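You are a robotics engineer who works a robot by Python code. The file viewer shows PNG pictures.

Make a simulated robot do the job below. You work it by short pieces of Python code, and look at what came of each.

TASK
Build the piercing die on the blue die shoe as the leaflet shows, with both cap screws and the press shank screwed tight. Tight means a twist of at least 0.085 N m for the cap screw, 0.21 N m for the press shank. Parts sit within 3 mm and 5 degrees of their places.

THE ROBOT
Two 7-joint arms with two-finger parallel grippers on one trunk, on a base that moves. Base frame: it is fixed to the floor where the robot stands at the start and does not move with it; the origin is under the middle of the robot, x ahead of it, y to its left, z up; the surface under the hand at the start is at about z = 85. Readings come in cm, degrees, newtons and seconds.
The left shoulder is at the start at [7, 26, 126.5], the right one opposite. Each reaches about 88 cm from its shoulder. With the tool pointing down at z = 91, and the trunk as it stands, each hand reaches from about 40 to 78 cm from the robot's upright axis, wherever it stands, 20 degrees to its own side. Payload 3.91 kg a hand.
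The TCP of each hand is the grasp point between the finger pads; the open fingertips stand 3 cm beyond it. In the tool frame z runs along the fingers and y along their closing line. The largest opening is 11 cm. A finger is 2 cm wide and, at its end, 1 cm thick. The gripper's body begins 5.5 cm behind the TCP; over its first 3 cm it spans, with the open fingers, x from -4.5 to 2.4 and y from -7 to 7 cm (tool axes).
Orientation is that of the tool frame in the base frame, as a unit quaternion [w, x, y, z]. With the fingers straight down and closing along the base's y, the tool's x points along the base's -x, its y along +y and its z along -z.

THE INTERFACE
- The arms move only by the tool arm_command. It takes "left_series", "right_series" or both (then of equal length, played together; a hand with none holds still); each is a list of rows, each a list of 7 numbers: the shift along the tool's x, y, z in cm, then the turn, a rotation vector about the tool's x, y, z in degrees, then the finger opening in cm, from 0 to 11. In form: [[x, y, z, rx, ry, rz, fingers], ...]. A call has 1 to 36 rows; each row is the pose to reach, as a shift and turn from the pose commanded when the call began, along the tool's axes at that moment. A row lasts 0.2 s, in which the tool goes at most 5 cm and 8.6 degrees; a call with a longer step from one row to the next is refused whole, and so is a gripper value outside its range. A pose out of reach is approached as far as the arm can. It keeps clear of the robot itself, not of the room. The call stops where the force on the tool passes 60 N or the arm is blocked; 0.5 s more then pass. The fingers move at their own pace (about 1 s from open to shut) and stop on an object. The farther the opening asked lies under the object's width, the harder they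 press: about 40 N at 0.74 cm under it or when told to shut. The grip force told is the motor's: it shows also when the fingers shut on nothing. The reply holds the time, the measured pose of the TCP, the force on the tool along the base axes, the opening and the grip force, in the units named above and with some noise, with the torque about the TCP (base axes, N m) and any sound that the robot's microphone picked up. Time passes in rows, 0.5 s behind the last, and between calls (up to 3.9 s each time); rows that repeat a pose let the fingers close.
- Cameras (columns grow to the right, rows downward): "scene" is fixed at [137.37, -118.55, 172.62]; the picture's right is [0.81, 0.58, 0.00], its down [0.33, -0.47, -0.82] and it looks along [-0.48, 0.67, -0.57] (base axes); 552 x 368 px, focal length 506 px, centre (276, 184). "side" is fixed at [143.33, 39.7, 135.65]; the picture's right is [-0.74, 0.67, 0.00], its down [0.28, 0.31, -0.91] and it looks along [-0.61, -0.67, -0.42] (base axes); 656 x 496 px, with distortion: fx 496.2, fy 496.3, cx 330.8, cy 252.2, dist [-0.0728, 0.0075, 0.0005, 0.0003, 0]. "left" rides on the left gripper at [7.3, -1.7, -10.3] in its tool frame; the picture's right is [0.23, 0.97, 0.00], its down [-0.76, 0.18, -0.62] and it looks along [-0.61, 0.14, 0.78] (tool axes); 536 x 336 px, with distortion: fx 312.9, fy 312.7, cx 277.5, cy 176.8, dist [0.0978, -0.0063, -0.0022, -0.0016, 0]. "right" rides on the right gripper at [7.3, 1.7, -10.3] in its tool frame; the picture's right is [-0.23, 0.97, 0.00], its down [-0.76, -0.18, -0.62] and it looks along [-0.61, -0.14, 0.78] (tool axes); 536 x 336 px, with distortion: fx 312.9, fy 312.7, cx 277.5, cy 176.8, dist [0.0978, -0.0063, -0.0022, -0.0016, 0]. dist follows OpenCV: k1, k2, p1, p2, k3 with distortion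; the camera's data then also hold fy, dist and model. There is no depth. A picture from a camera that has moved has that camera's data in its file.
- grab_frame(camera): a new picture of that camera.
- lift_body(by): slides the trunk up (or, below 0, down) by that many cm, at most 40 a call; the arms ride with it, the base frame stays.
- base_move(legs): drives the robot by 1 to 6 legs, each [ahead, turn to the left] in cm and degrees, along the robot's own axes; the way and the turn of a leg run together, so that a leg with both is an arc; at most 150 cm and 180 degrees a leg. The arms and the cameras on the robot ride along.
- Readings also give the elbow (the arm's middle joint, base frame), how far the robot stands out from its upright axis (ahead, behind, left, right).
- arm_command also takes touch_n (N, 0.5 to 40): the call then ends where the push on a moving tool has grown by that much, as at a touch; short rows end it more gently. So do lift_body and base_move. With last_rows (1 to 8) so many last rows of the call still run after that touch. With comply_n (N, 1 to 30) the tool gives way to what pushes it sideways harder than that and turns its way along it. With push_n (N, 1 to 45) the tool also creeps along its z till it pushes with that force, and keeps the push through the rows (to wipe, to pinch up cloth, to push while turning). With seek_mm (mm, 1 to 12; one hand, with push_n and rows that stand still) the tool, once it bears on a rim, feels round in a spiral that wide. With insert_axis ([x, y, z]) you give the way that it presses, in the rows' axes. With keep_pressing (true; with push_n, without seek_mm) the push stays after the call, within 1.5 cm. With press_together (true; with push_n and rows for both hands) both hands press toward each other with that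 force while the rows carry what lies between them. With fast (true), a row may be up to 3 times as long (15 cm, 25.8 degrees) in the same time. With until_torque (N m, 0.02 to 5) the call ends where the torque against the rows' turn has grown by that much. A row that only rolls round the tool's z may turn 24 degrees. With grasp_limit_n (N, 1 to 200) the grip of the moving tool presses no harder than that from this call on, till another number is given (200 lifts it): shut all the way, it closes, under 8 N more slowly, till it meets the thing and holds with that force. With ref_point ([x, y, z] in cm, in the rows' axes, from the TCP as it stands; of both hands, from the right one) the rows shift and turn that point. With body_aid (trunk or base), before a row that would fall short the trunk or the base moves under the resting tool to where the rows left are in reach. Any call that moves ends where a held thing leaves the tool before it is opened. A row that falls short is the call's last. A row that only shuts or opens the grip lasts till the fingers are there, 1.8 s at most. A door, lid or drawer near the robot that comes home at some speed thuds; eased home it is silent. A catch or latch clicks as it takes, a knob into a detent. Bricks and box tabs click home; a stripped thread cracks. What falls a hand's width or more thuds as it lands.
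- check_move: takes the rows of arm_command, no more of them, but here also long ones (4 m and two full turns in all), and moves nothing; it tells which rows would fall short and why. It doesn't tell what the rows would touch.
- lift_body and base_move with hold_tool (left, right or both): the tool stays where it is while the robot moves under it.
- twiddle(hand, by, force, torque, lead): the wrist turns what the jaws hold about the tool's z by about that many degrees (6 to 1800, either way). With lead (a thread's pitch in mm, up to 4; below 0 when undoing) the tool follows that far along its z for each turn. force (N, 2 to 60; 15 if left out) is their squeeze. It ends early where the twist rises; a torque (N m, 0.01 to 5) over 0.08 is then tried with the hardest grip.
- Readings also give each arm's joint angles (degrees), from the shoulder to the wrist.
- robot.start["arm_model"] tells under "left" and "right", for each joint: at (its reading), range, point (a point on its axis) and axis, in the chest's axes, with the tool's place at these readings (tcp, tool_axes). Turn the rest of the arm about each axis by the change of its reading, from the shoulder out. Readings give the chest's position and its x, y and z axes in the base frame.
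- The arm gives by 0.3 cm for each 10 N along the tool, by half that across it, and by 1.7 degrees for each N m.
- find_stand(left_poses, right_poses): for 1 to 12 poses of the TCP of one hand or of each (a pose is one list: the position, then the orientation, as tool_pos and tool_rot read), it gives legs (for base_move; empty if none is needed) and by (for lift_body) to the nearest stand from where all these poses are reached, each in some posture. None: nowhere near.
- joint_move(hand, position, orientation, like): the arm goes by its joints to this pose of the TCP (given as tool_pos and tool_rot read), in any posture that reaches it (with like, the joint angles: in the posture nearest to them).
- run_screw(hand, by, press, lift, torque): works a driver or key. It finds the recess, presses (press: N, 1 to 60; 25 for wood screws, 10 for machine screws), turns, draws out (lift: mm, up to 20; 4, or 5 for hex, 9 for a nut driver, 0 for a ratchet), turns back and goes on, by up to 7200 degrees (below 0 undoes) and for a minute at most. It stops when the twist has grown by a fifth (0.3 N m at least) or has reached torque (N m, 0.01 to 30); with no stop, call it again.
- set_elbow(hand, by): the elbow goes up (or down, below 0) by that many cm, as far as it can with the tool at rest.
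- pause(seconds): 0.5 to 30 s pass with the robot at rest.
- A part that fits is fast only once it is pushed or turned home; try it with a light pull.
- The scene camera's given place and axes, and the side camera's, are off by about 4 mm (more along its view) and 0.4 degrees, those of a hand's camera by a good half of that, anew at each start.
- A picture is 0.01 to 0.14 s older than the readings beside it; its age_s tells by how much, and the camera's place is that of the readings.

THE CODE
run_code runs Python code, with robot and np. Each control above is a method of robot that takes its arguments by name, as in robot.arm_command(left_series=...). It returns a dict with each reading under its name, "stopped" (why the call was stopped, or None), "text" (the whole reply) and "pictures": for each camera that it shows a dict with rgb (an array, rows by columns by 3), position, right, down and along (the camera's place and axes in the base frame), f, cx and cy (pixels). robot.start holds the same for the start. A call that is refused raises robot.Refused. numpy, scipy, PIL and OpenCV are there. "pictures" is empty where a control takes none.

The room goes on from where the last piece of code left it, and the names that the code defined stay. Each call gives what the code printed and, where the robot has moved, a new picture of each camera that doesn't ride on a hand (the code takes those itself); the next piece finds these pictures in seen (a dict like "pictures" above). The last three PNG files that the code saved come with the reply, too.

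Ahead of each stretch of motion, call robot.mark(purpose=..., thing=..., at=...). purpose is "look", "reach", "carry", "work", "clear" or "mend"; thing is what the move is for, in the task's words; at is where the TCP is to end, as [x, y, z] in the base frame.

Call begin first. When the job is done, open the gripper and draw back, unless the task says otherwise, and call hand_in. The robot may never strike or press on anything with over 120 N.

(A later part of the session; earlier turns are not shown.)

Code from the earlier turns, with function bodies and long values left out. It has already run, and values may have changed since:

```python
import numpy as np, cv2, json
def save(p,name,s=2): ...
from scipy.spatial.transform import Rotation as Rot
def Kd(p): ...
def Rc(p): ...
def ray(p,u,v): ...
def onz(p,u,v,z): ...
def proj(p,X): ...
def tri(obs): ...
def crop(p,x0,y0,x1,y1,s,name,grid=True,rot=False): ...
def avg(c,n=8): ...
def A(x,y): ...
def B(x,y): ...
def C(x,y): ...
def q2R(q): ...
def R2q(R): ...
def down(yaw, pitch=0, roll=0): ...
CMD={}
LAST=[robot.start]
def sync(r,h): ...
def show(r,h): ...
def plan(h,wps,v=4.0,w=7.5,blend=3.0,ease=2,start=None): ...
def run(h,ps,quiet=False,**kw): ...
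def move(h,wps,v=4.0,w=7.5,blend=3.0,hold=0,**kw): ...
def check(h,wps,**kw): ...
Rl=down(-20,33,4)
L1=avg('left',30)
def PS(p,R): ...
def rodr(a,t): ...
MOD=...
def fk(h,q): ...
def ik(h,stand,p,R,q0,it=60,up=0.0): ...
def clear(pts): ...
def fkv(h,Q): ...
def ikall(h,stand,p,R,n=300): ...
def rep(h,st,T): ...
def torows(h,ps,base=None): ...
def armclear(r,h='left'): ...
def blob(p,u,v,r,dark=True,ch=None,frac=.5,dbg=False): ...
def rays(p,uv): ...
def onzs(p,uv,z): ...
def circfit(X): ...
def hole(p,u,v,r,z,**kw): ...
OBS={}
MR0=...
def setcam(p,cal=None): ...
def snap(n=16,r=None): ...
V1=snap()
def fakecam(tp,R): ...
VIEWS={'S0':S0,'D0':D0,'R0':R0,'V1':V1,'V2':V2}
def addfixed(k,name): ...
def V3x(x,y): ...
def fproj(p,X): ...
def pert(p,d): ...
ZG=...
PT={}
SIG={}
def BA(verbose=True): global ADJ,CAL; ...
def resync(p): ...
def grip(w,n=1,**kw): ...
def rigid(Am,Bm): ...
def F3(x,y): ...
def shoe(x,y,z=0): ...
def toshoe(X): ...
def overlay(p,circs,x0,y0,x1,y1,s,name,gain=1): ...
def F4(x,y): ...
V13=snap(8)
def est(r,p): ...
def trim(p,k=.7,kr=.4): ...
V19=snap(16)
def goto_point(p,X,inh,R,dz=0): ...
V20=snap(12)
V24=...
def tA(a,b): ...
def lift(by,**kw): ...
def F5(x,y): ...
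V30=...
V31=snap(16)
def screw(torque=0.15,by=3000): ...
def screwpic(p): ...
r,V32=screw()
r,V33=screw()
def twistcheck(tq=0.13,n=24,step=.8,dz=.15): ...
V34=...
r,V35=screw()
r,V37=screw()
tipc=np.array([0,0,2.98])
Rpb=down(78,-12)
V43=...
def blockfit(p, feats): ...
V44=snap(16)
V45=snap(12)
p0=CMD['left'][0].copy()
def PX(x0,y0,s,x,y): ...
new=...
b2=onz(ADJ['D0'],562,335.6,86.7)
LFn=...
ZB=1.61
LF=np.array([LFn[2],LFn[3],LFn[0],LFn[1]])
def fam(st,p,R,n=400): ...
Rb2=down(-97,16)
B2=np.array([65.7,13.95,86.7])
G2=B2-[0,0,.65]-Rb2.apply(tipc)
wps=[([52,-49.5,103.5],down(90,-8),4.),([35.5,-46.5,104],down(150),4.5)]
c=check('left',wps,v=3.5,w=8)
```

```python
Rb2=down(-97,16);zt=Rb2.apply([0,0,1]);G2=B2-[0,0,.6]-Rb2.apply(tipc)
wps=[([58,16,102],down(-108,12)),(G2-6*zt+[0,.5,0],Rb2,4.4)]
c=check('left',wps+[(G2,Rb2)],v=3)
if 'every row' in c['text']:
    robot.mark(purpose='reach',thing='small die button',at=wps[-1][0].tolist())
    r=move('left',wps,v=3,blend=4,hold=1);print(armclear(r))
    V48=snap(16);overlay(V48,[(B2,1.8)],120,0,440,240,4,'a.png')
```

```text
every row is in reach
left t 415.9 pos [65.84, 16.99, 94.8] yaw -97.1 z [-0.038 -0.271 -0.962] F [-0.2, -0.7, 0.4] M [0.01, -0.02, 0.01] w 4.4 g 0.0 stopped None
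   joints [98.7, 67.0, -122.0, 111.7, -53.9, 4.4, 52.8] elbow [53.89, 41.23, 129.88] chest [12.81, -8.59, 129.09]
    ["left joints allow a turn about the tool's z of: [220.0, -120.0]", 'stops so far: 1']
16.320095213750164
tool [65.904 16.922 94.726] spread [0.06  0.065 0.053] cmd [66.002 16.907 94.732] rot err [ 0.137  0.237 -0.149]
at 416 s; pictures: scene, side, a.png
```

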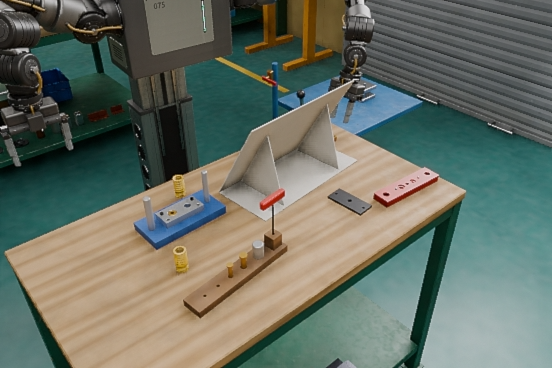

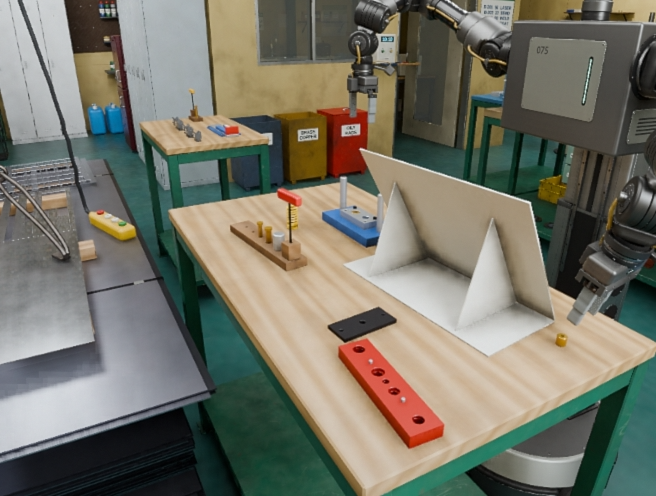

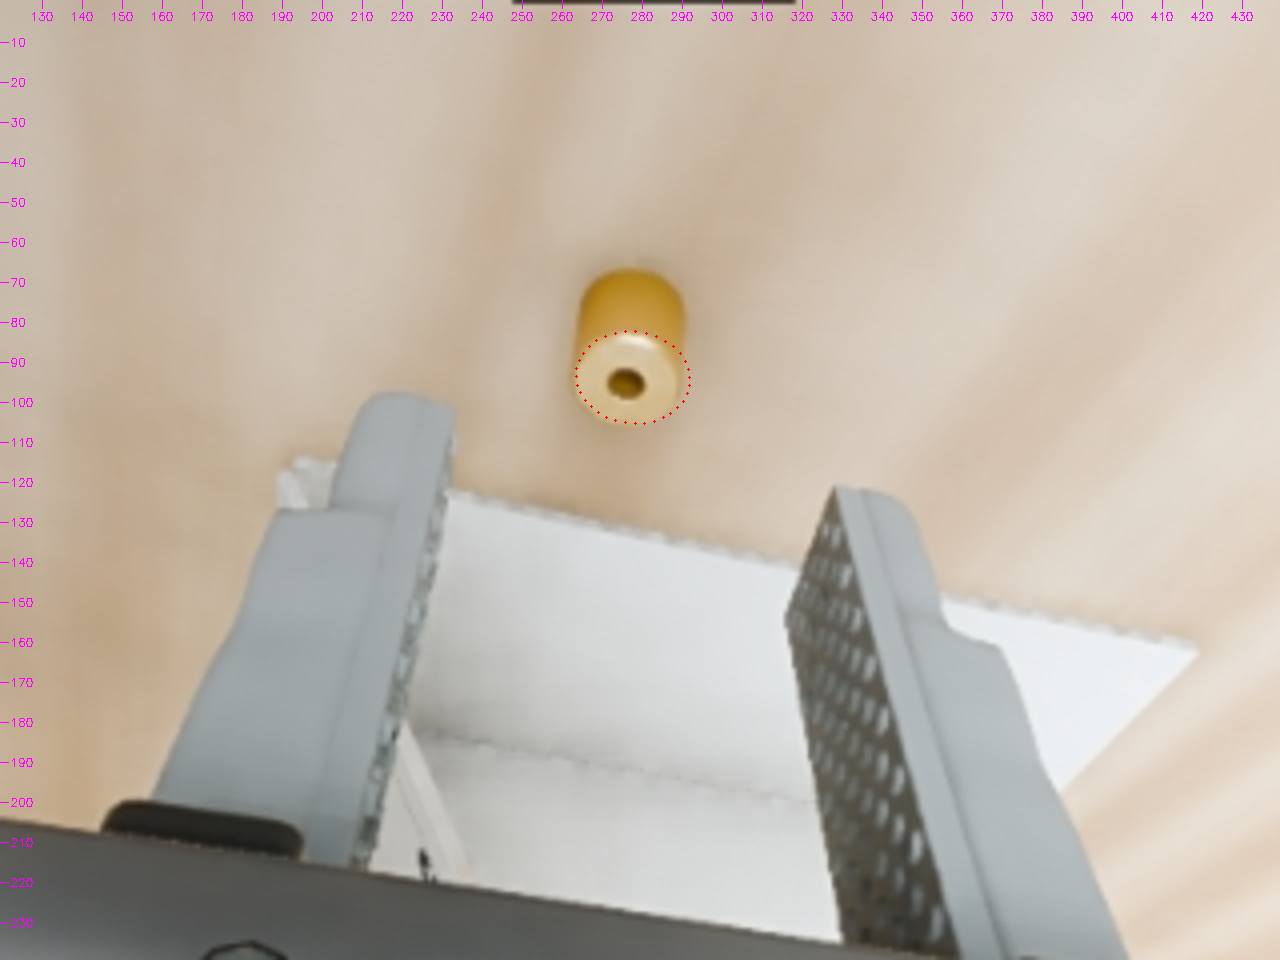

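```python
px,X,d,sd=hole(V48,276.1,95.4,4,86.7);print(px,X,d,sd,onzs(V48,[F4(293,457),F4(1198,650)],85.2))
B2m=X.copy();trim(V48,.8,.6)
G2=B2m-[0,0,.55]-Rb2.apply(tipc)
robot.mark(purpose='reach',thing='small die button',at=G2.tolist())
r=move('left',[(G2-3*zt,Rb2),(G2,Rb2)],v=.9,blend=.5,hold=1)
V49=snap(12);overlay(V49,[(B2m,1.8)],200,60,360,190,6,'a.png')
px,X,d,sd=hole(V49,*proj(V49,B2m)[0],5.3,86.7);print(px,X,d,sd,'in tool',V49['tR'].inv().apply(X-V49['tp']))
```

```text
[276.146  95.477] [65.608 13.847 86.7  ] 0.5821104815624424 0.006755660490515288 [[59.551  9.932 85.2  ]
 [78.231  7.225 85.2  ]]
left t 417.9 pos [65.94, 14.56, 89.03] yaw -97.3 z [-0.033 -0.277 -0.96 ] F [-0.7, -0.2, -0.5] M [0.01, -0.03, 0.0] w 4.4 g 0.0 stopped None
   joints [89.8, 61.7, -123.3, 107.7, -44.7, 0.0, 52.3] elbow [56.58, 38.89, 127.75] chest [12.79, -8.57, 129.11]
    ["left joints allow a turn about the tool's z of: [230.0, -120.0]", 'stops so far: 1']
tool [65.855 14.593 88.96 ] spread [0.067 0.024 0.053] cmd [65.708 14.662 89.015] rot err [-0.272 -0.122 -0.233]
[275.604 137.284] [65.694 13.84  86.7  ] 0.5880710988176546 0.012192521439888289 in tool [-0.104 -0.071  2.384]
at 418 s; pictures: scene, side, a.png
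```

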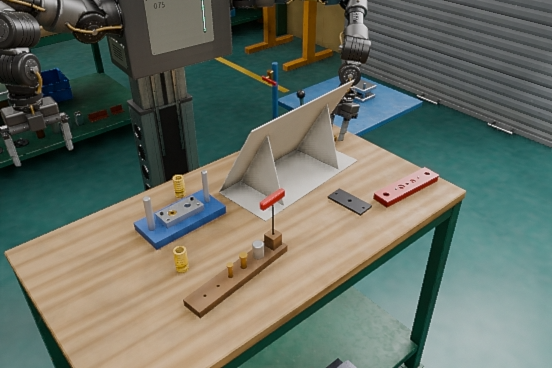

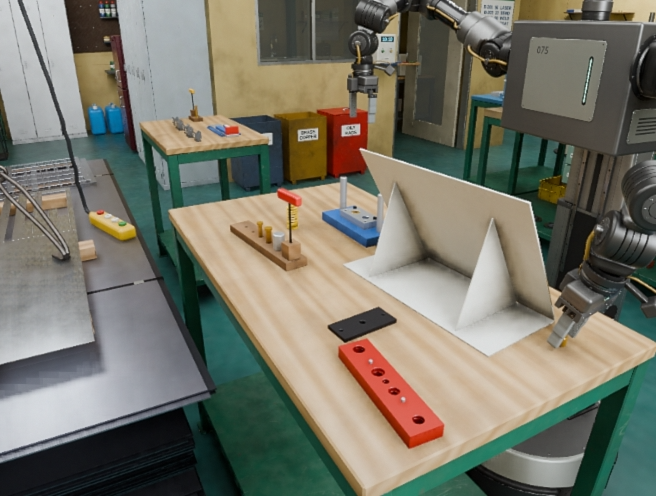

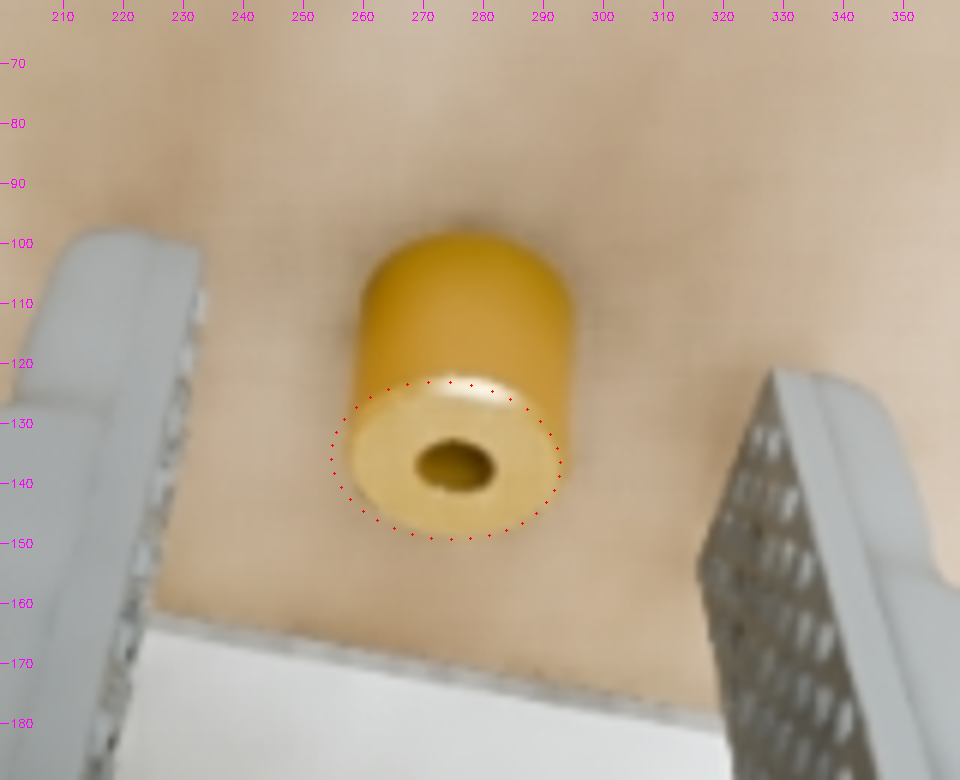

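```python
r=grip(0.)
V50=snap(12)
px,X,d,sd=hole(V50,276.6,137.3,5.3,86.7);inB2=V50['tR'].inv().apply(X-V50['tp']);axB2=V50['tR'].inv().apply([0,0,-1]);print(px,inB2,axB2)
p0=CMD['left'][0].copy()
wps=[(p0-7*zt,Rb2),([58,15,102],down(-110,8)),([55.5,3,104],down(-140))]
c=check('left',wps,v=3)
if 'every row' in c['text'] and 1.4<r['left_width']<2:
    robot.mark(purpose='carry',thing='small die button',at=[55.5,3,104])
    r=move('left',wps,v=3,blend=4)
    robot.mark(purpose='carry',thing='small die button',at=[48,-35,104])
    r=robot.base_move(legs=[[0,-52]]);LAST[0]=r;show(r,'left');print(r['robot x, y, heading'],armclear(r));sync(r,'left')
    V51=snap(8);resync(V51);overlay(V51,[],0,0,536,260,2,'a.png')
```

```text
left t 418.9 pos [65.98, 14.54, 89.01] yaw -96.8 z [-0.029 -0.277 -0.96 ] F [-0.3, -0.2, 0.5] M [-0.01, 0.0, 0.01] w 1.67 g 39.7 stopped None
   joints [89.8, 61.7, -123.2, 107.8, -44.7, -0.2, 52.7] elbow [56.58, 38.89, 127.75] chest [12.8, -8.58, 129.12]
    ["left joints allow a turn about the tool's z of: [230.0, -120.0]", 'stops so far: 1']
tool [65.889 14.566 88.934] spread [0.066 0.031 0.1  ] cmd [65.708 14.662 89.015] rot err [-0.271 -0.195  0.168]
[277.007 137.789] [-0.1   -0.004  2.356] [ 0.28  -0.004  0.96 ]
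every row is in reach
left t 421.8 pos [55.54, 3.07, 104.02] yaw -139.7 z [-0.001 -0.009 -1.   ] F [-0.6, -0.7, -0.7] M [-0.01, 0.0, 0.01] w 1.67 g 39.3 stopped None
   joints [109.6, 36.0, -115.8, 139.0, -68.7, 0.0, 67.2] elbow [62.6, 24.04, 138.96] chest [12.83, -8.57, 129.48]
    ["left joints allow a turn about the tool's z of: [240.0, -100.0]", 'stops so far: 1']
left t 425.0 pos [48.28, -35.39, 104.09] yaw 167.6 z [ 0.001 -0.006 -1.   ] F [1.1, 0.1, 0.0] M [0.0, 0.0, -0.01] w 1.67 g 40.2 stopped None
   joints [109.6, 35.7, -115.8, 139.3, -68.9, -0.3, 67.3] elbow [68.96, -28.22, 139.02] chest [12.78, -8.59, 129.56]
[12.78, -8.65, -69.7] 23.531571469761744
tool [ 48.242 -35.344 104.039] spread [0.041 0.039 0.063] cmd [ 48.28 -35.39 104.09] rot err [ 0.009  0.051 -0.024]
at 425 s; pictures: scene, side, a.png
```

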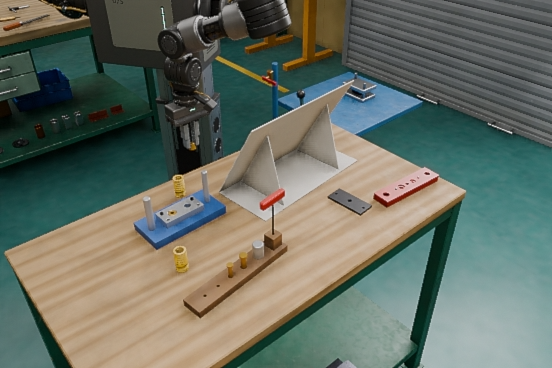

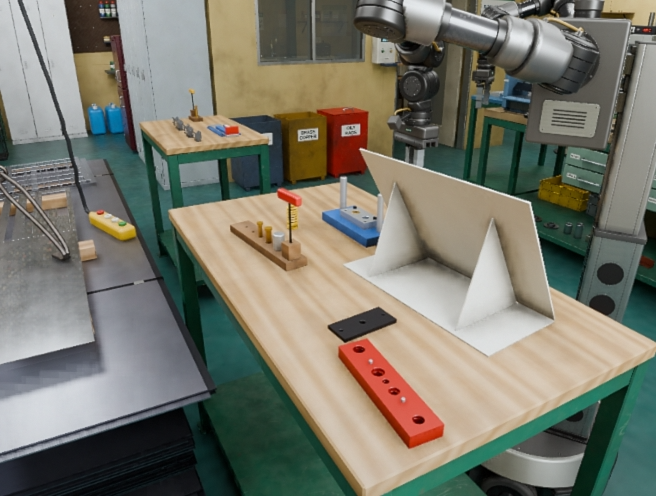

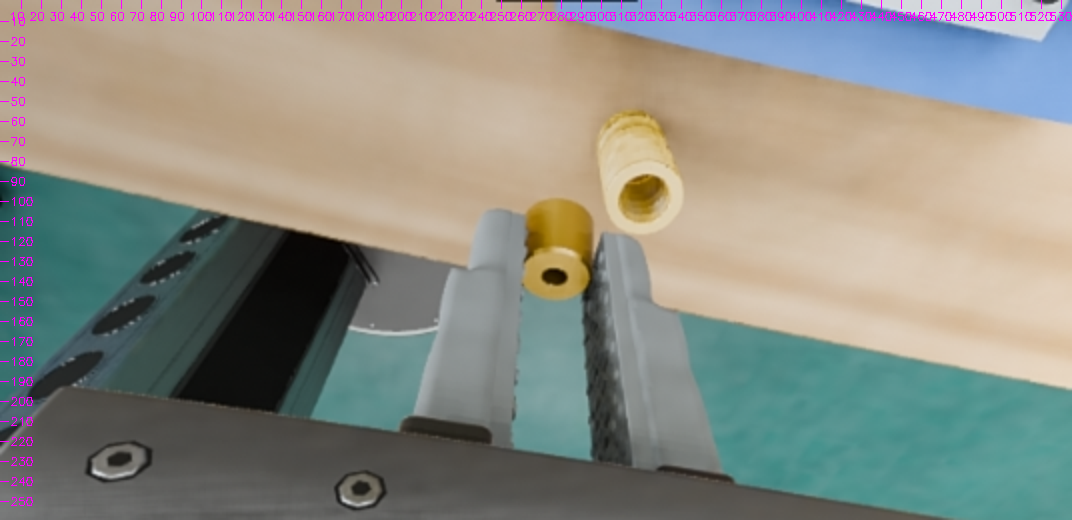

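```python
Rp2=down(98,16)
SM=shoe(0,2.39,ZB)
T=SM+[0,0,1.62+2.0]-Rp2.apply(inB2)
wps=[([51,-44.5,103],down(115,10)),(T+[0,0,3.5],Rp2),(T,Rp2)]
c=check('left',wps,v=2.5,blend=2)
if 'every row' in c['text']:
    robot.mark(purpose='carry',thing='small die button',at=T.tolist())
    r=move('left',wps,v=2.5,blend=2,hold=2);print(armclear(r))
    V52=snap(16);overlay(V52,[(SM,1.87),(shoe(0,-2.39,ZB),1.0),(shoe(-1.3,4.79,ZB+.6),1.0),(shoe(1.7,4.79,ZB),.9)],200,0,360,170,6,'a.png')
```

```text
every row is in reach
left t 428.1 pos [54.46, -46.1, 94.78] yaw 97.9 z [-0.035  0.267 -0.963] F [0.3, 0.4, -1.4] M [0.0, 0.02, 0.01] w 1.67 g 39.8 stopped None
   joints [99.0, 24.2, -127.5, 91.7, -65.6, 19.9, -37.6] elbow [64.23, -34.69, 133.15] chest [12.82, -8.61, 129.51]
    ["left joints allow a turn about the tool's z of: [140.0, -210.0]", 'stops so far: 1']
20.37204152194116
tool [ 54.493 -46.088  94.789] spread [0.023 0.014 0.05 ] cmd [ 54.514 -45.97   94.908] rot err [-0.332 -0.074  0.006]
at 428 s; pictures: scene, side, a.png
```

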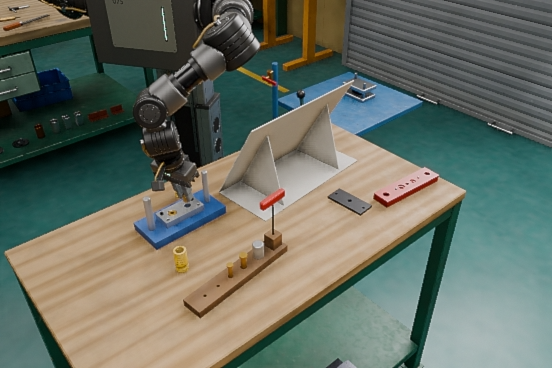

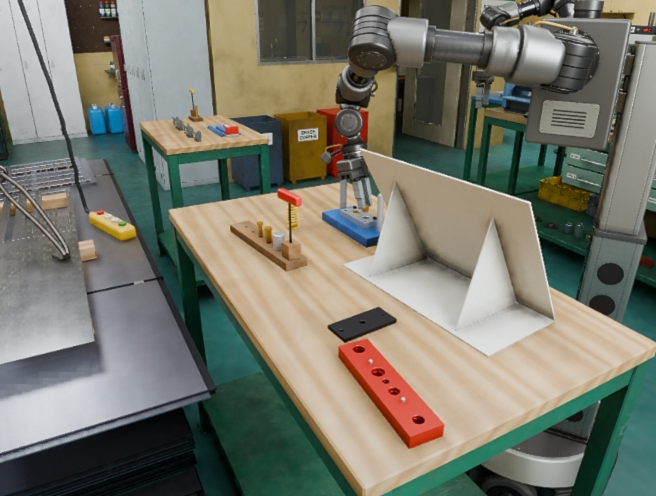

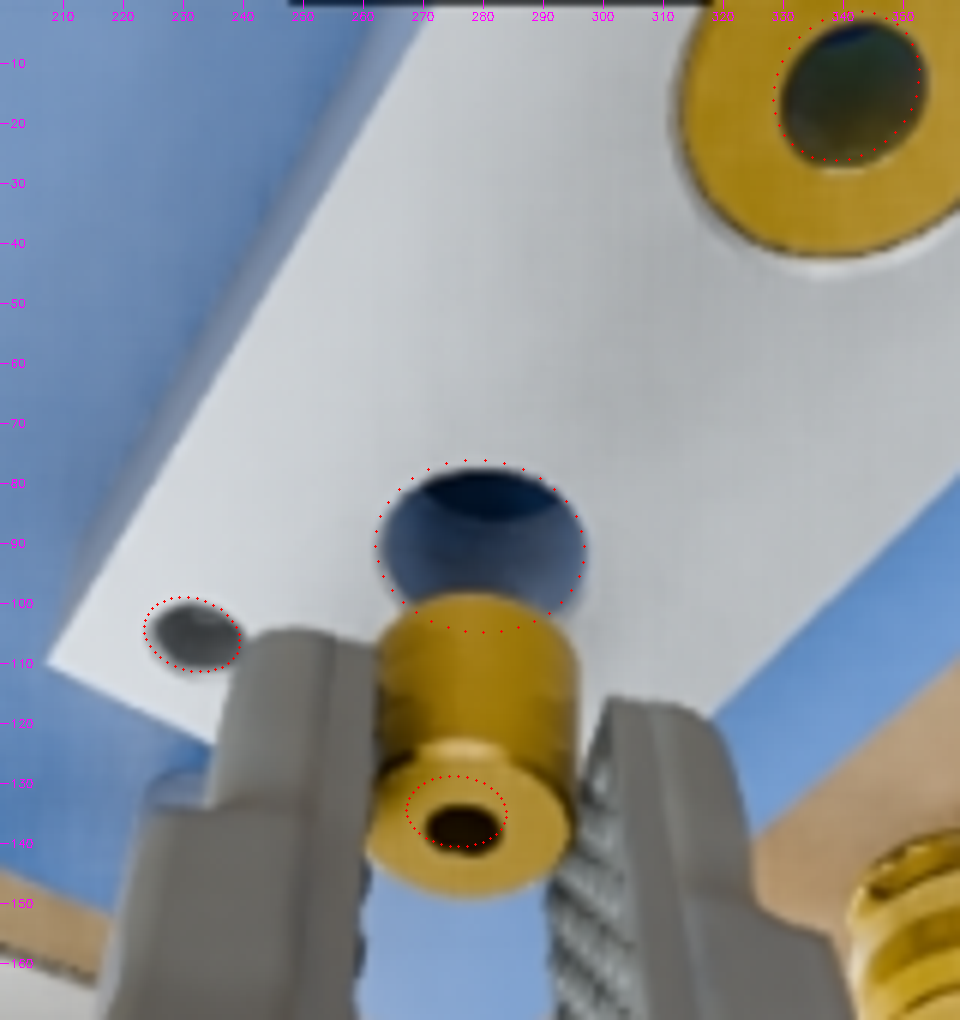

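```python
c1,r1,s1=circfit(onzs(V52,[PX(200,0,6,*q) for q in [(378,545),(392,505),(430,478),(480,467),(530,478),(570,507),(588,550),(578,593),(395,595)]],SM[2]));print(c1,2*r1,s1,toshoe(np.r_[c1,SM[2]]))
SMm=np.r_[c1,SM[2]]
trim(V52,.8,.6)
T=SMm+[0,0,1.6+.3]-Rp2.apply(inB2)
r=move('left',[(T,Rp2)],v=.7,hold=2)
V53=snap(16);bot=V53['tp']+V53['tR'].apply(inB2+1.6*axB2)
overlay(V53,[(SMm,1.87),(bot,1.76),(shoe(0,-2.39,ZB),1.0),(shoe(1.7,4.79,ZB),.9)],210,10,370,160,7,'a.png')
print('button bottom',toshoe(bot))
```

```text
[ 54.364 -45.177] 1.8832769074736648 0.006681729661729905 [[-0.061  2.432  1.61 ]]
left t 429.6 pos [54.5, -45.79, 93.14] yaw 98.0 z [-0.04   0.276 -0.96 ] F [0.1, -0.4, -0.2] M [0.0, -0.01, -0.01] w 1.67 g 40.1 stopped None
   joints [97.1, 23.9, -127.8, 90.6, -64.8, 19.2, -38.1] elbow [64.33, -34.73, 132.15] chest [12.86, -8.62, 129.5]
    ["left joints allow a turn about the tool's z of: [140.0, -210.0]", 'stops so far: 1']
tool [ 54.469 -45.828  93.217] spread [0.026 0.035 0.056] cmd [ 54.463 -45.916  93.188] rot err [0.141 0.179 0.014]
button bottom [[-0.079  2.521  1.942]]
at 430 s; pictures: scene, side, a.png
```

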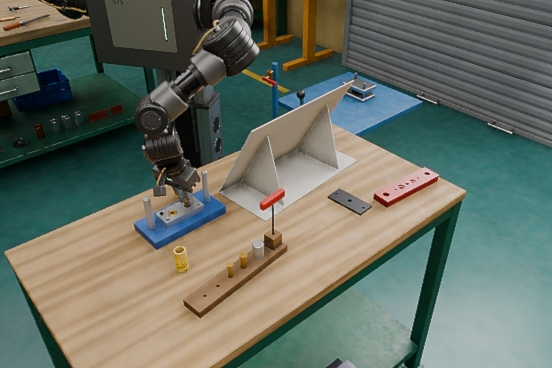

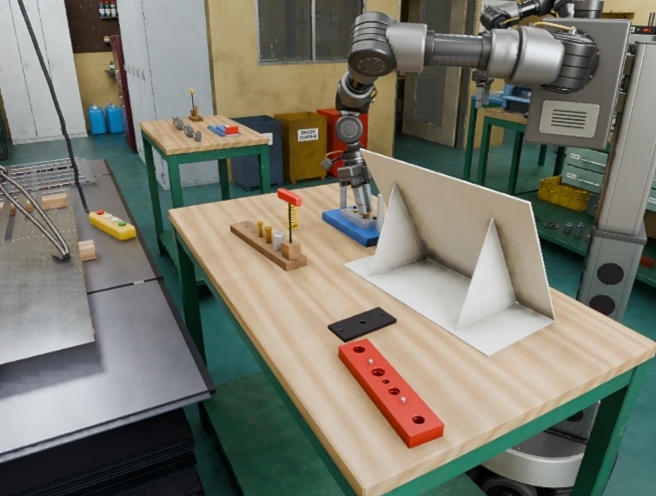

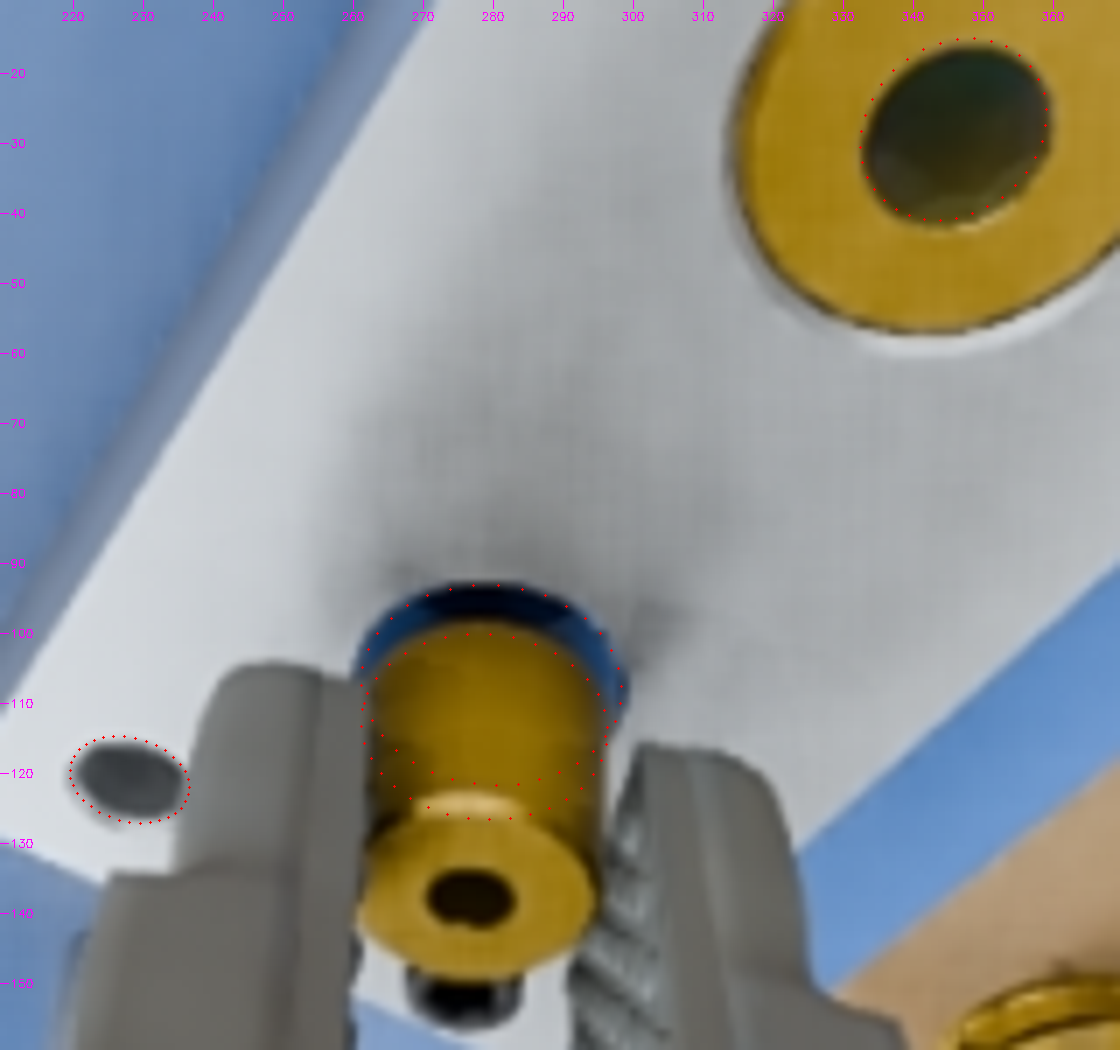

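```python
bot=V53['tp']+V53['tR'].apply(inB2+1.71*axB2);d=SMm+[0,-.02,0]-bot;print(d)
p0=CMD['left'][0].copy();p1=p0+d*[.9,.9,0]
robot.mark(purpose='carry',thing='small die button',at=(p1+[0,0,d[2]-.55]).tolist())
ps=[(p1,Rp2,0.)]*2+[(p1+[0,0,z],Rp2,0.) for z in np.linspace(0,d[2]-.55,7)[1:]]
r=run('left',ps,touch_n=5)
V54=snap(12);overlay(V54,[(SMm,1.87)],210,10,370,160,7,'a.png')
print('button bottom',toshoe(V54['tp']+V54['tR'].apply(inB2+1.71*axB2)))
```

```text
[-0.001 -0.111 -0.222]
left t 431.5 pos [54.49, -46.04, 92.57] yaw 98.0 z [-0.04   0.276 -0.96 ] F [0.6, 0.5, -0.4] M [-0.01, 0.01, 0.0] w 1.67 g 39.9 stopped None
   joints [96.3, 23.6, -128.0, 89.6, -64.5, 19.0, -38.5] elbow [64.2, -35.11, 131.72] chest [12.85, -8.62, 129.5]
    ["left joints allow a turn about the tool's z of: [140.0, -210.0]", 'stops so far: 1']
tool [ 54.481 -45.949  92.62 ] spread [0.029 0.065 0.042] cmd [ 54.462 -46.016  92.416] rot err [0.178 0.202 0.002]
button bottom [[-0.044  2.408  1.235]]
at 432 s; pictures: scene, side, a.png
```

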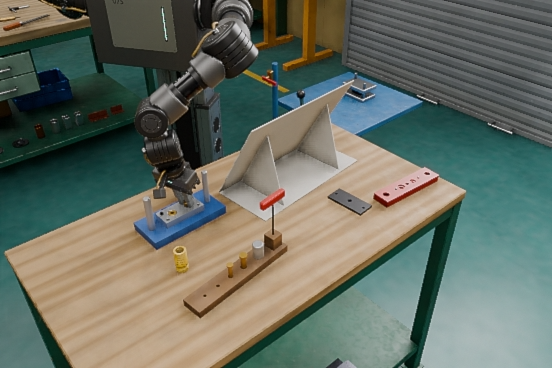

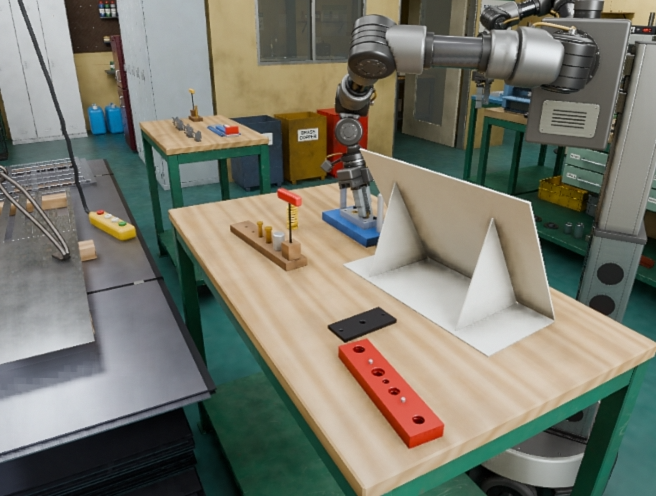

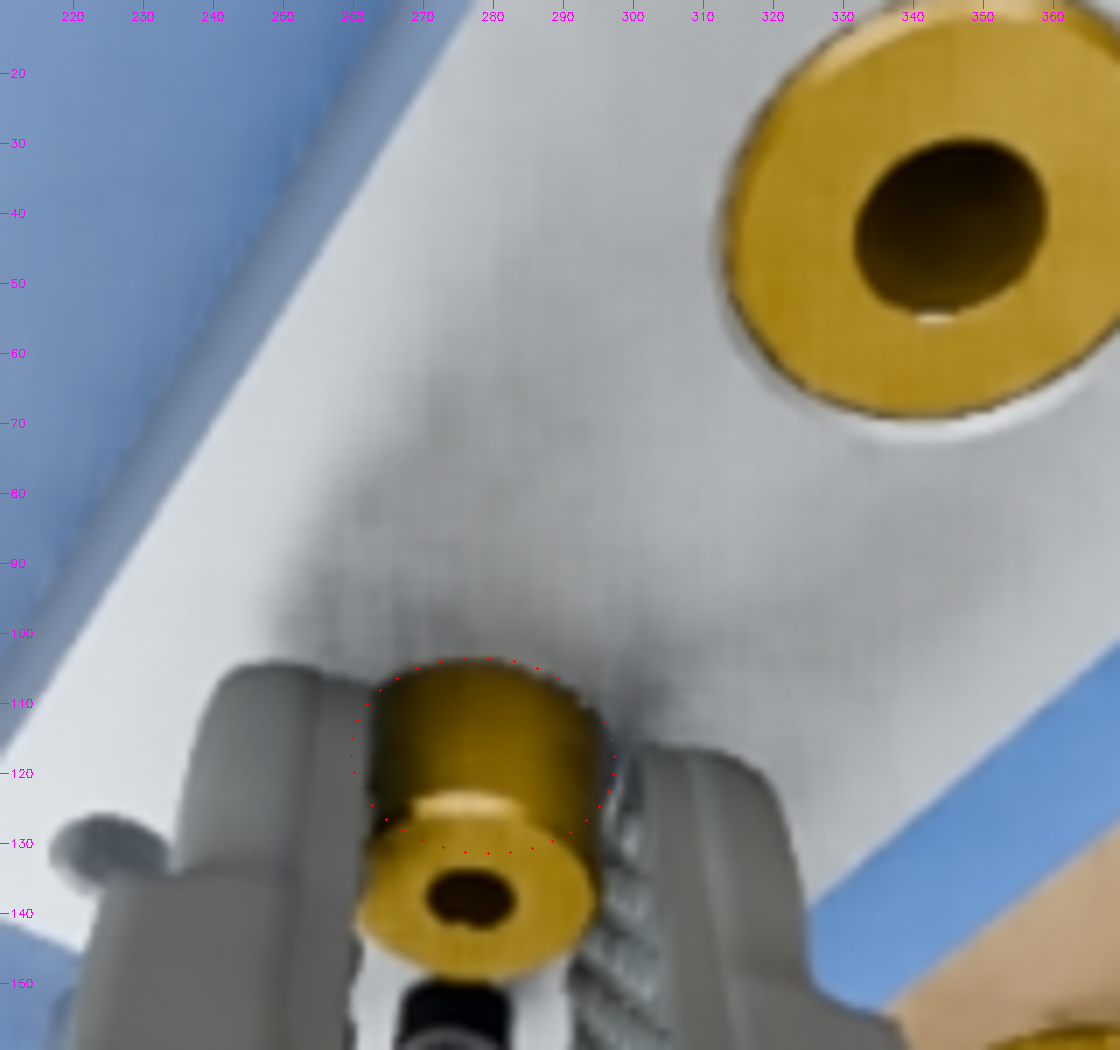

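```python
p0=CMD['left'][0].copy()
r=run('left',[(p0+[0,0,-.08],Rp2,0.),(p0+[0,0,-.08],Rp2,2.9)])
V55=snap(12);overlay(V55,[(SMm,1.87)],210,10,370,160,7,'a.png')
SP1=onz(V51,643/2-.5,196/2-.5,90.3);print(SP1)
VIEWS['V51']=V51
overlay(V51,[],285,40,355,125,10,'b.png')
```

```text
left t 432.4 pos [54.43, -46.02, 92.47] yaw 98.0 z [-0.04   0.274 -0.961] F [-0.6, 0.1, -0.2] M [0.03, 0.01, 0.0] w 2.87 g 0.1 stopped None
   joints [96.1, 23.5, -128.0, 89.3, -64.4, 18.9, -38.5] elbow [63.98, -34.82, 131.34] chest [12.85, -8.61, 129.5]
    ["left joints allow a turn about the tool's z of: [140.0, -210.0]", 'stops so far: 1']
tool [ 54.442 -46.027  92.427] spread [0.054 0.028 0.06 ] cmd [ 54.462 -46.016  92.336] rot err [0.099 0.166 0.074]
[ 44.983 -39.068  90.3  ]
at 432 s; pictures: scene, side, a.png, b.png
```

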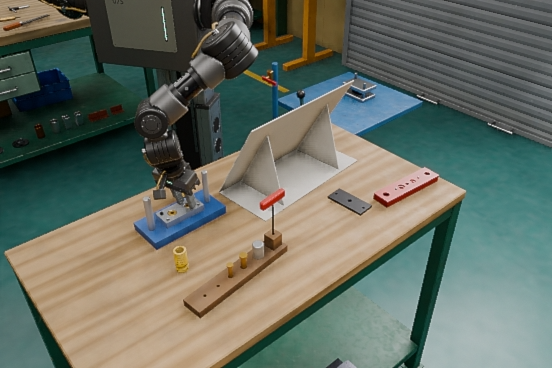

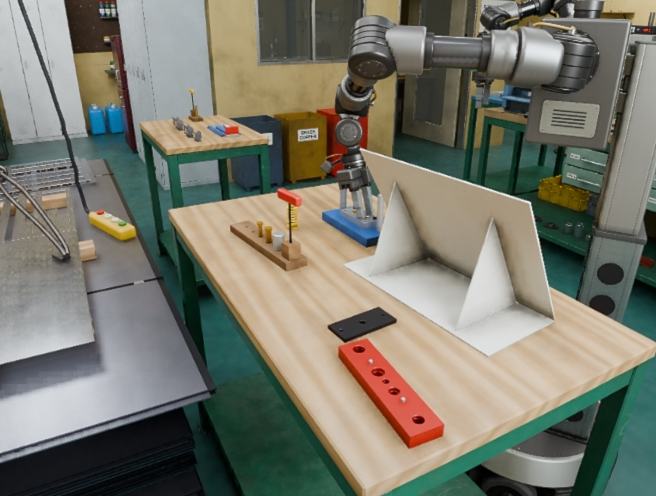

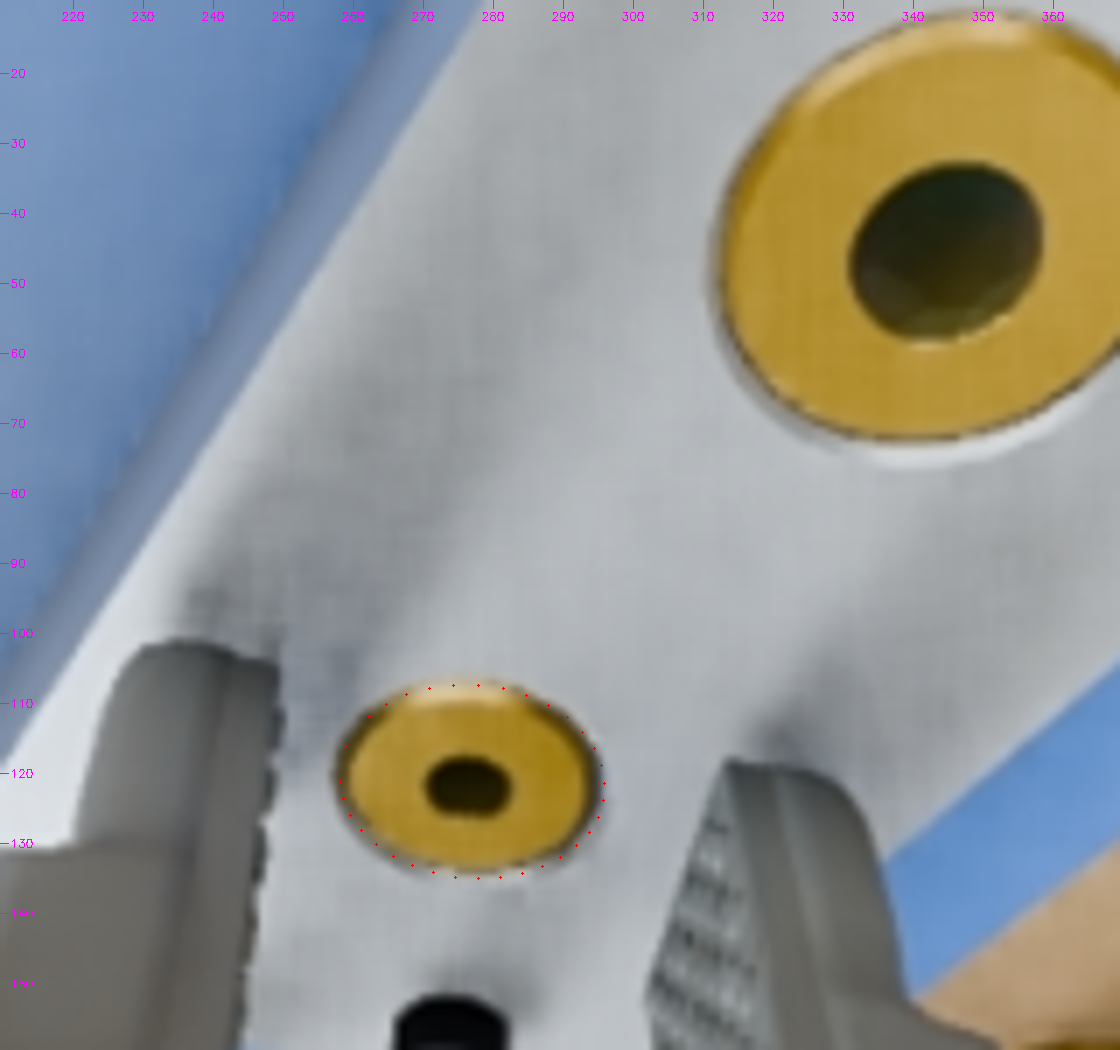

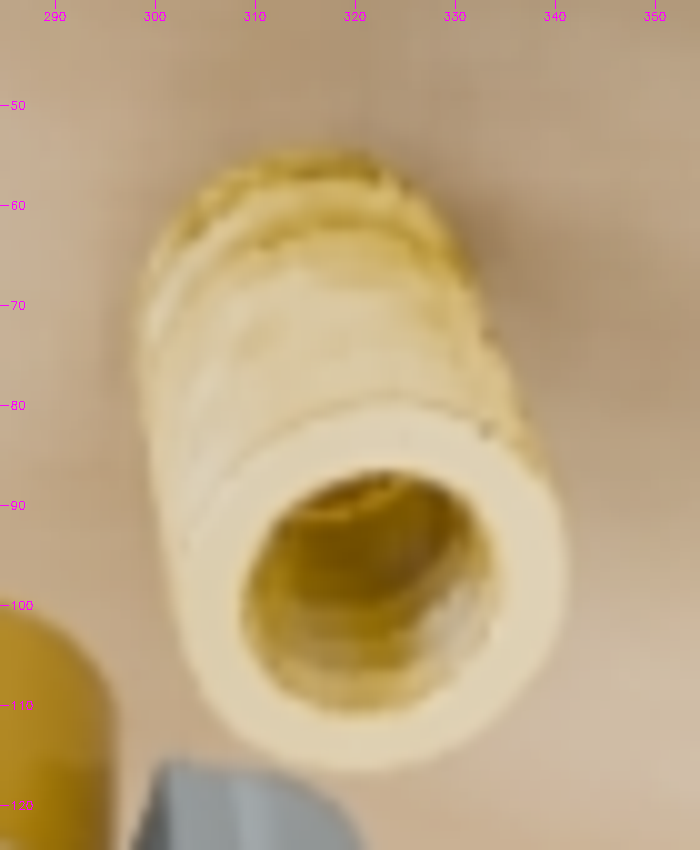

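```python
X,e=tri([(V51,321.6,98.8),(ADJ['S0'],*B(408,193)[1:])]);print('sp1',X,e);SP1=X
c1,r1,s1=circfit(onzs(V51,[PX(285,40,10,*q) for q in [(241,610),(280,512),(390,468),(470,500),(502,575),(455,678),(355,714),(270,685)]],X[2]));print('ID',c1,2*r1,s1)
c1,r1,s1=circfit(onzs(V51,[PX(285,40,10,*q) for q in [(180,610),(250,450),(400,397),(530,465),(571,570),(500,715),(355,772),(225,720)]],X[2]));print('OD',c1,2*r1,s1)
X,e=tri([(ADJ['D0'],291.7,205.9),(ADJ['S0'],*B(419,698)[1:]),(V13,228.5,133.8)]);print('sp2',X,e);SP2=X
for nm,p,ring in [('R',V1,[(60+x/3-.5,y/3-.5) for x,y in [(602,93),(620,47),(657,33),(695,48),(711,92),(696,137),(657,156),(618,138)]])]:
    c1,r1,s1=circfit(onzs(p,ring,97.0));print(nm,c1,2*r1,s1)
overlay(V24,[(PT['postL'],1.0),(PT['postL']-[0,0,.3],1.5)],290,40,400,140,8,'a.png')
overlay(V31,[(PT['postR'],1.2),(PT['postR']-[0,0,.3],1.7)],170,20,260,130,8,'b.png')
```

```text
sp1 [ 45.217 -39.009  91.124] [0.034, 0.034]
ID [ 45.23  -38.988] 2.0621655713102753 0.01099715823686604
OD [ 45.249 -39.003] 3.0837405911419404 0.019005473783856645
sp2 [ 67.009 -60.457  91.062] [0.086, 0.08, 0.126]
R [ 52.167 -56.187] 1.895961346254516 0.010981281643608048
at 432 s; pictures: a.png, b.png
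```

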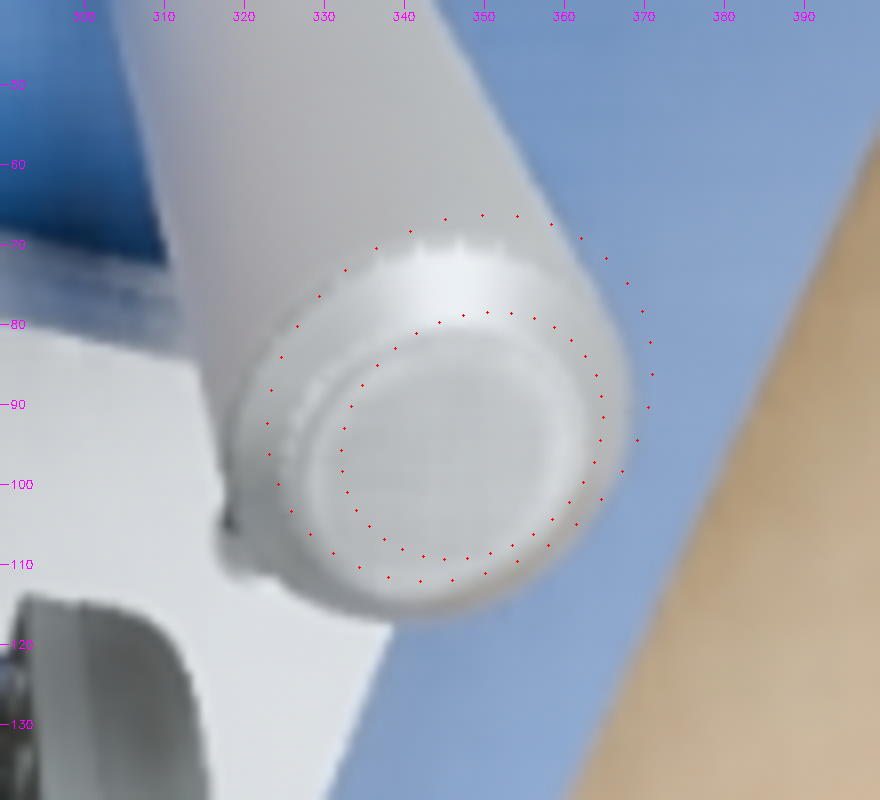

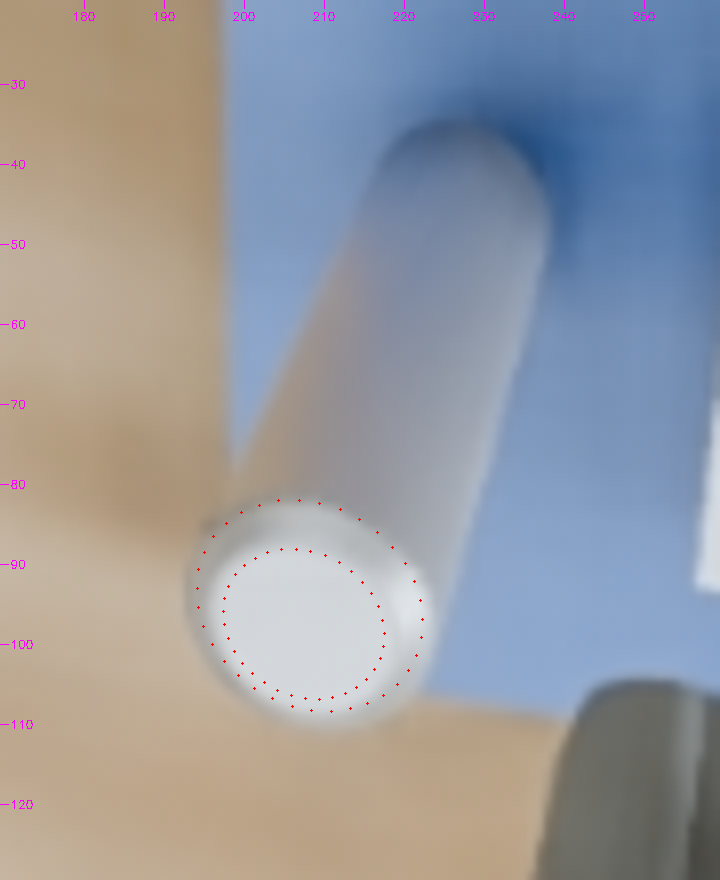

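```python
OBS['V24','postL']=np.array([344.2,96.2]);OBS['V31','postR']=np.array([207.3,98.2])
for v in ['S0','D0']:
    for k in ['postL','postR']: SIG[v,k]=.6
SIG['R0','postR']=.8;SIG['V24','postL']=.6
BA(False);print(toshoe([PT['postL'],PT['postR']]),PT['postL'],PT['postR'])
p0=CMD['left'][0].copy();Rs1=down(72)
wps=[(p0+[0,-.5,4.5],Rp2),([49,-43,99],down(80,5),5.5),([SP1[0],SP1[1],97.5],Rs1,5.5)]
c=check('left',wps+[([SP1[0],SP1[1],92],Rs1)],v=2.5,blend=2)
if 'every row' in c['text']:
    robot.mark(purpose='reach',thing='spring',at=[SP1[0],SP1[1],97.5])
    r=move('left',wps,v=2.5,blend=2,hold=1);print(armclear(r))
    V56=snap(16);overlay(V56,[(SP1,2.06),(SP1,3.08)],200,10,360,170,6,'a.png')
```

```text
cal [ 0.203 -0.101 -0.065 -0.102  0.142  0.327] sd [0.044 0.033 0.074 0.105 0.092 0.072] tip [0.974 2.996 0.008 0.055] cost 35.78948365655486 182
[[ 0.013  8.771  9.735]
 [ 0.046 -8.867  9.736]] [ 55.736 -38.988  97.175] [ 52.152 -56.258  97.176]
every row is in reach
left t 434.9 pos [45.13, -38.93, 97.76] yaw 72.0 z [-0.005  0.006 -1.   ] F [0.4, -0.6, 0.4] M [0.01, -0.05, 0.02] w 5.48 g 0.0 stopped None
   joints [102.6, 26.1, -122.5, 128.5, -61.6, -6.8, -31.0] elbow [65.44, -33.68, 135.62] chest [12.74, -8.54, 129.58]
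    ["left joints allow a turn about the tool's z of: [140.0, -200.0]", 'stops so far: 1']
22.94035926530078
tool [ 45.166 -38.882  97.631] spread [0.038 0.034 0.12 ] cmd [ 45.217 -39.009  97.5  ] rot err [0.275 0.237 0.015]
at 435 s; pictures: scene, side, a.png
```

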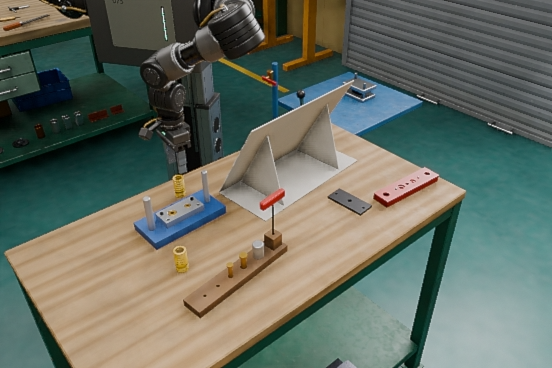

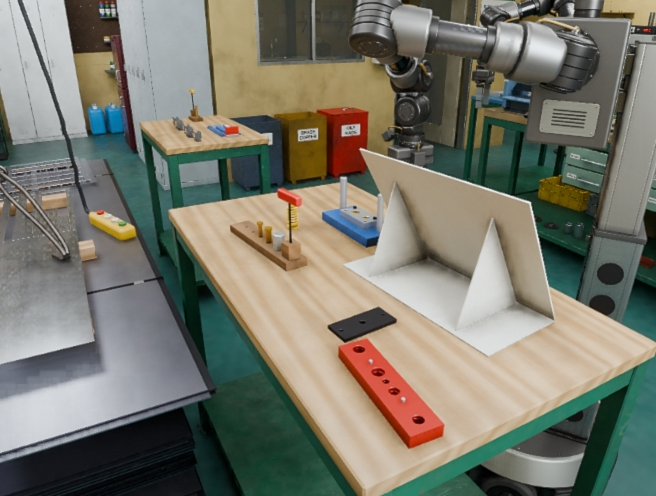

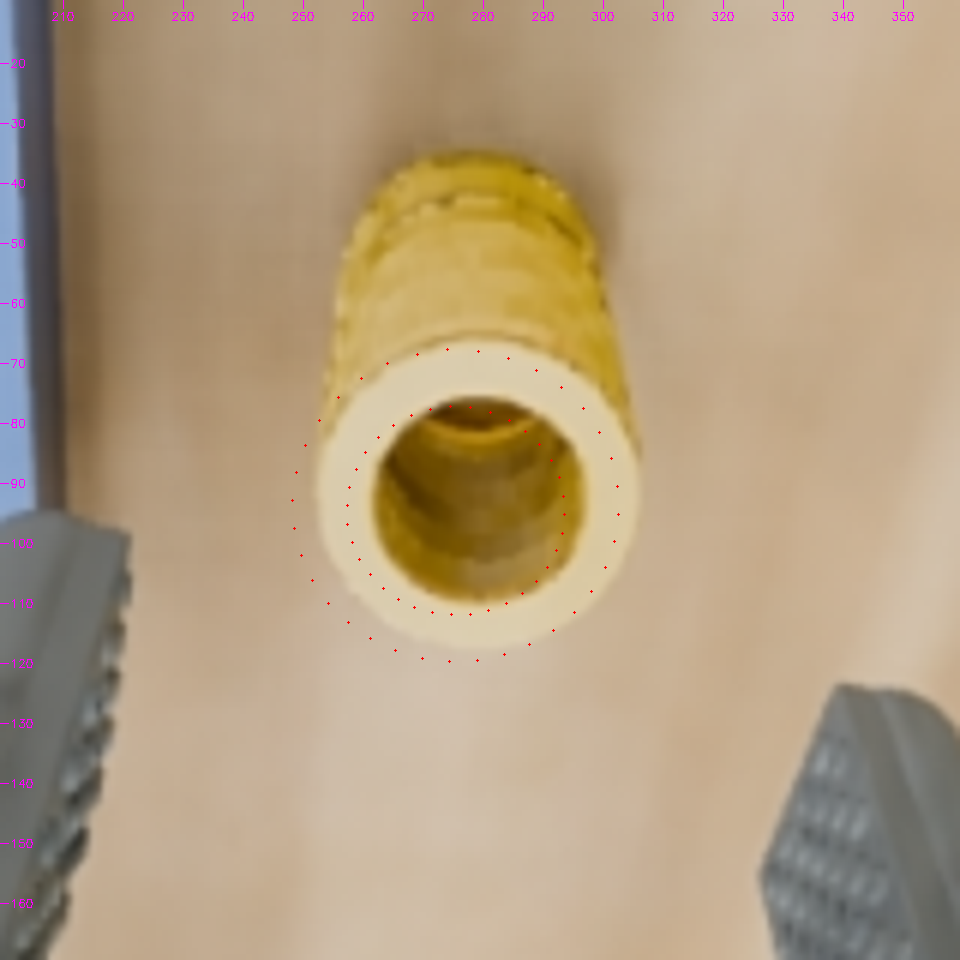

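```python
print(tri([(V51,321.6,98.8),(V56,279.4,93.1)]))
px,X,d,sd=hole(V56,279.4,92.7,17,91.0,ch=[0,0,1],frac=.7);print(px,X,d,sd)
SP1=X.copy();trim(V56,.8,.6)
G=SP1+[0,0,3-2.2]
robot.mark(purpose='reach',thing='spring',at=G.tolist())
r=move('left',[(G+[0,0,3.3],Rs1),(G,Rs1)],v=1.1,blend=.5,hold=1)
V57=snap(8);overlay(V57,[(SP1,2.06),(SP1,3.08)],200,60,360,210,6,'a.png')
```

```text
(array([ 45.037, -39.015,  90.792]), [0.059, 0.059])
[279.458  93.649] [ 44.987 -39.034  91.   ] 2.064730428042905 0.008088176416921364
left t 436.8 pos [45.11, -38.97, 91.81] yaw 72.0 z [ 0.002 -0.003 -1.   ] F [-0.8, -0.7, 0.4] M [0.02, 0.03, -0.04] w 5.48 g 0.0 stopped None
   joints [94.3, 24.7, -124.6, 123.1, -59.8, -13.9, -34.9] elbow [64.67, -34.71, 130.65] chest [12.74, -8.53, 129.58]
    ["left joints allow a turn about the tool's z of: [140.0, -210.0]", 'stops so far: 1']
tool [ 45.062 -38.989  91.813] spread [0.078 0.064 0.023] cmd [ 44.987 -39.034  91.8  ] rot err [-0.129 -0.104  0.004]
at 437 s; pictures: scene, side, a.png
```

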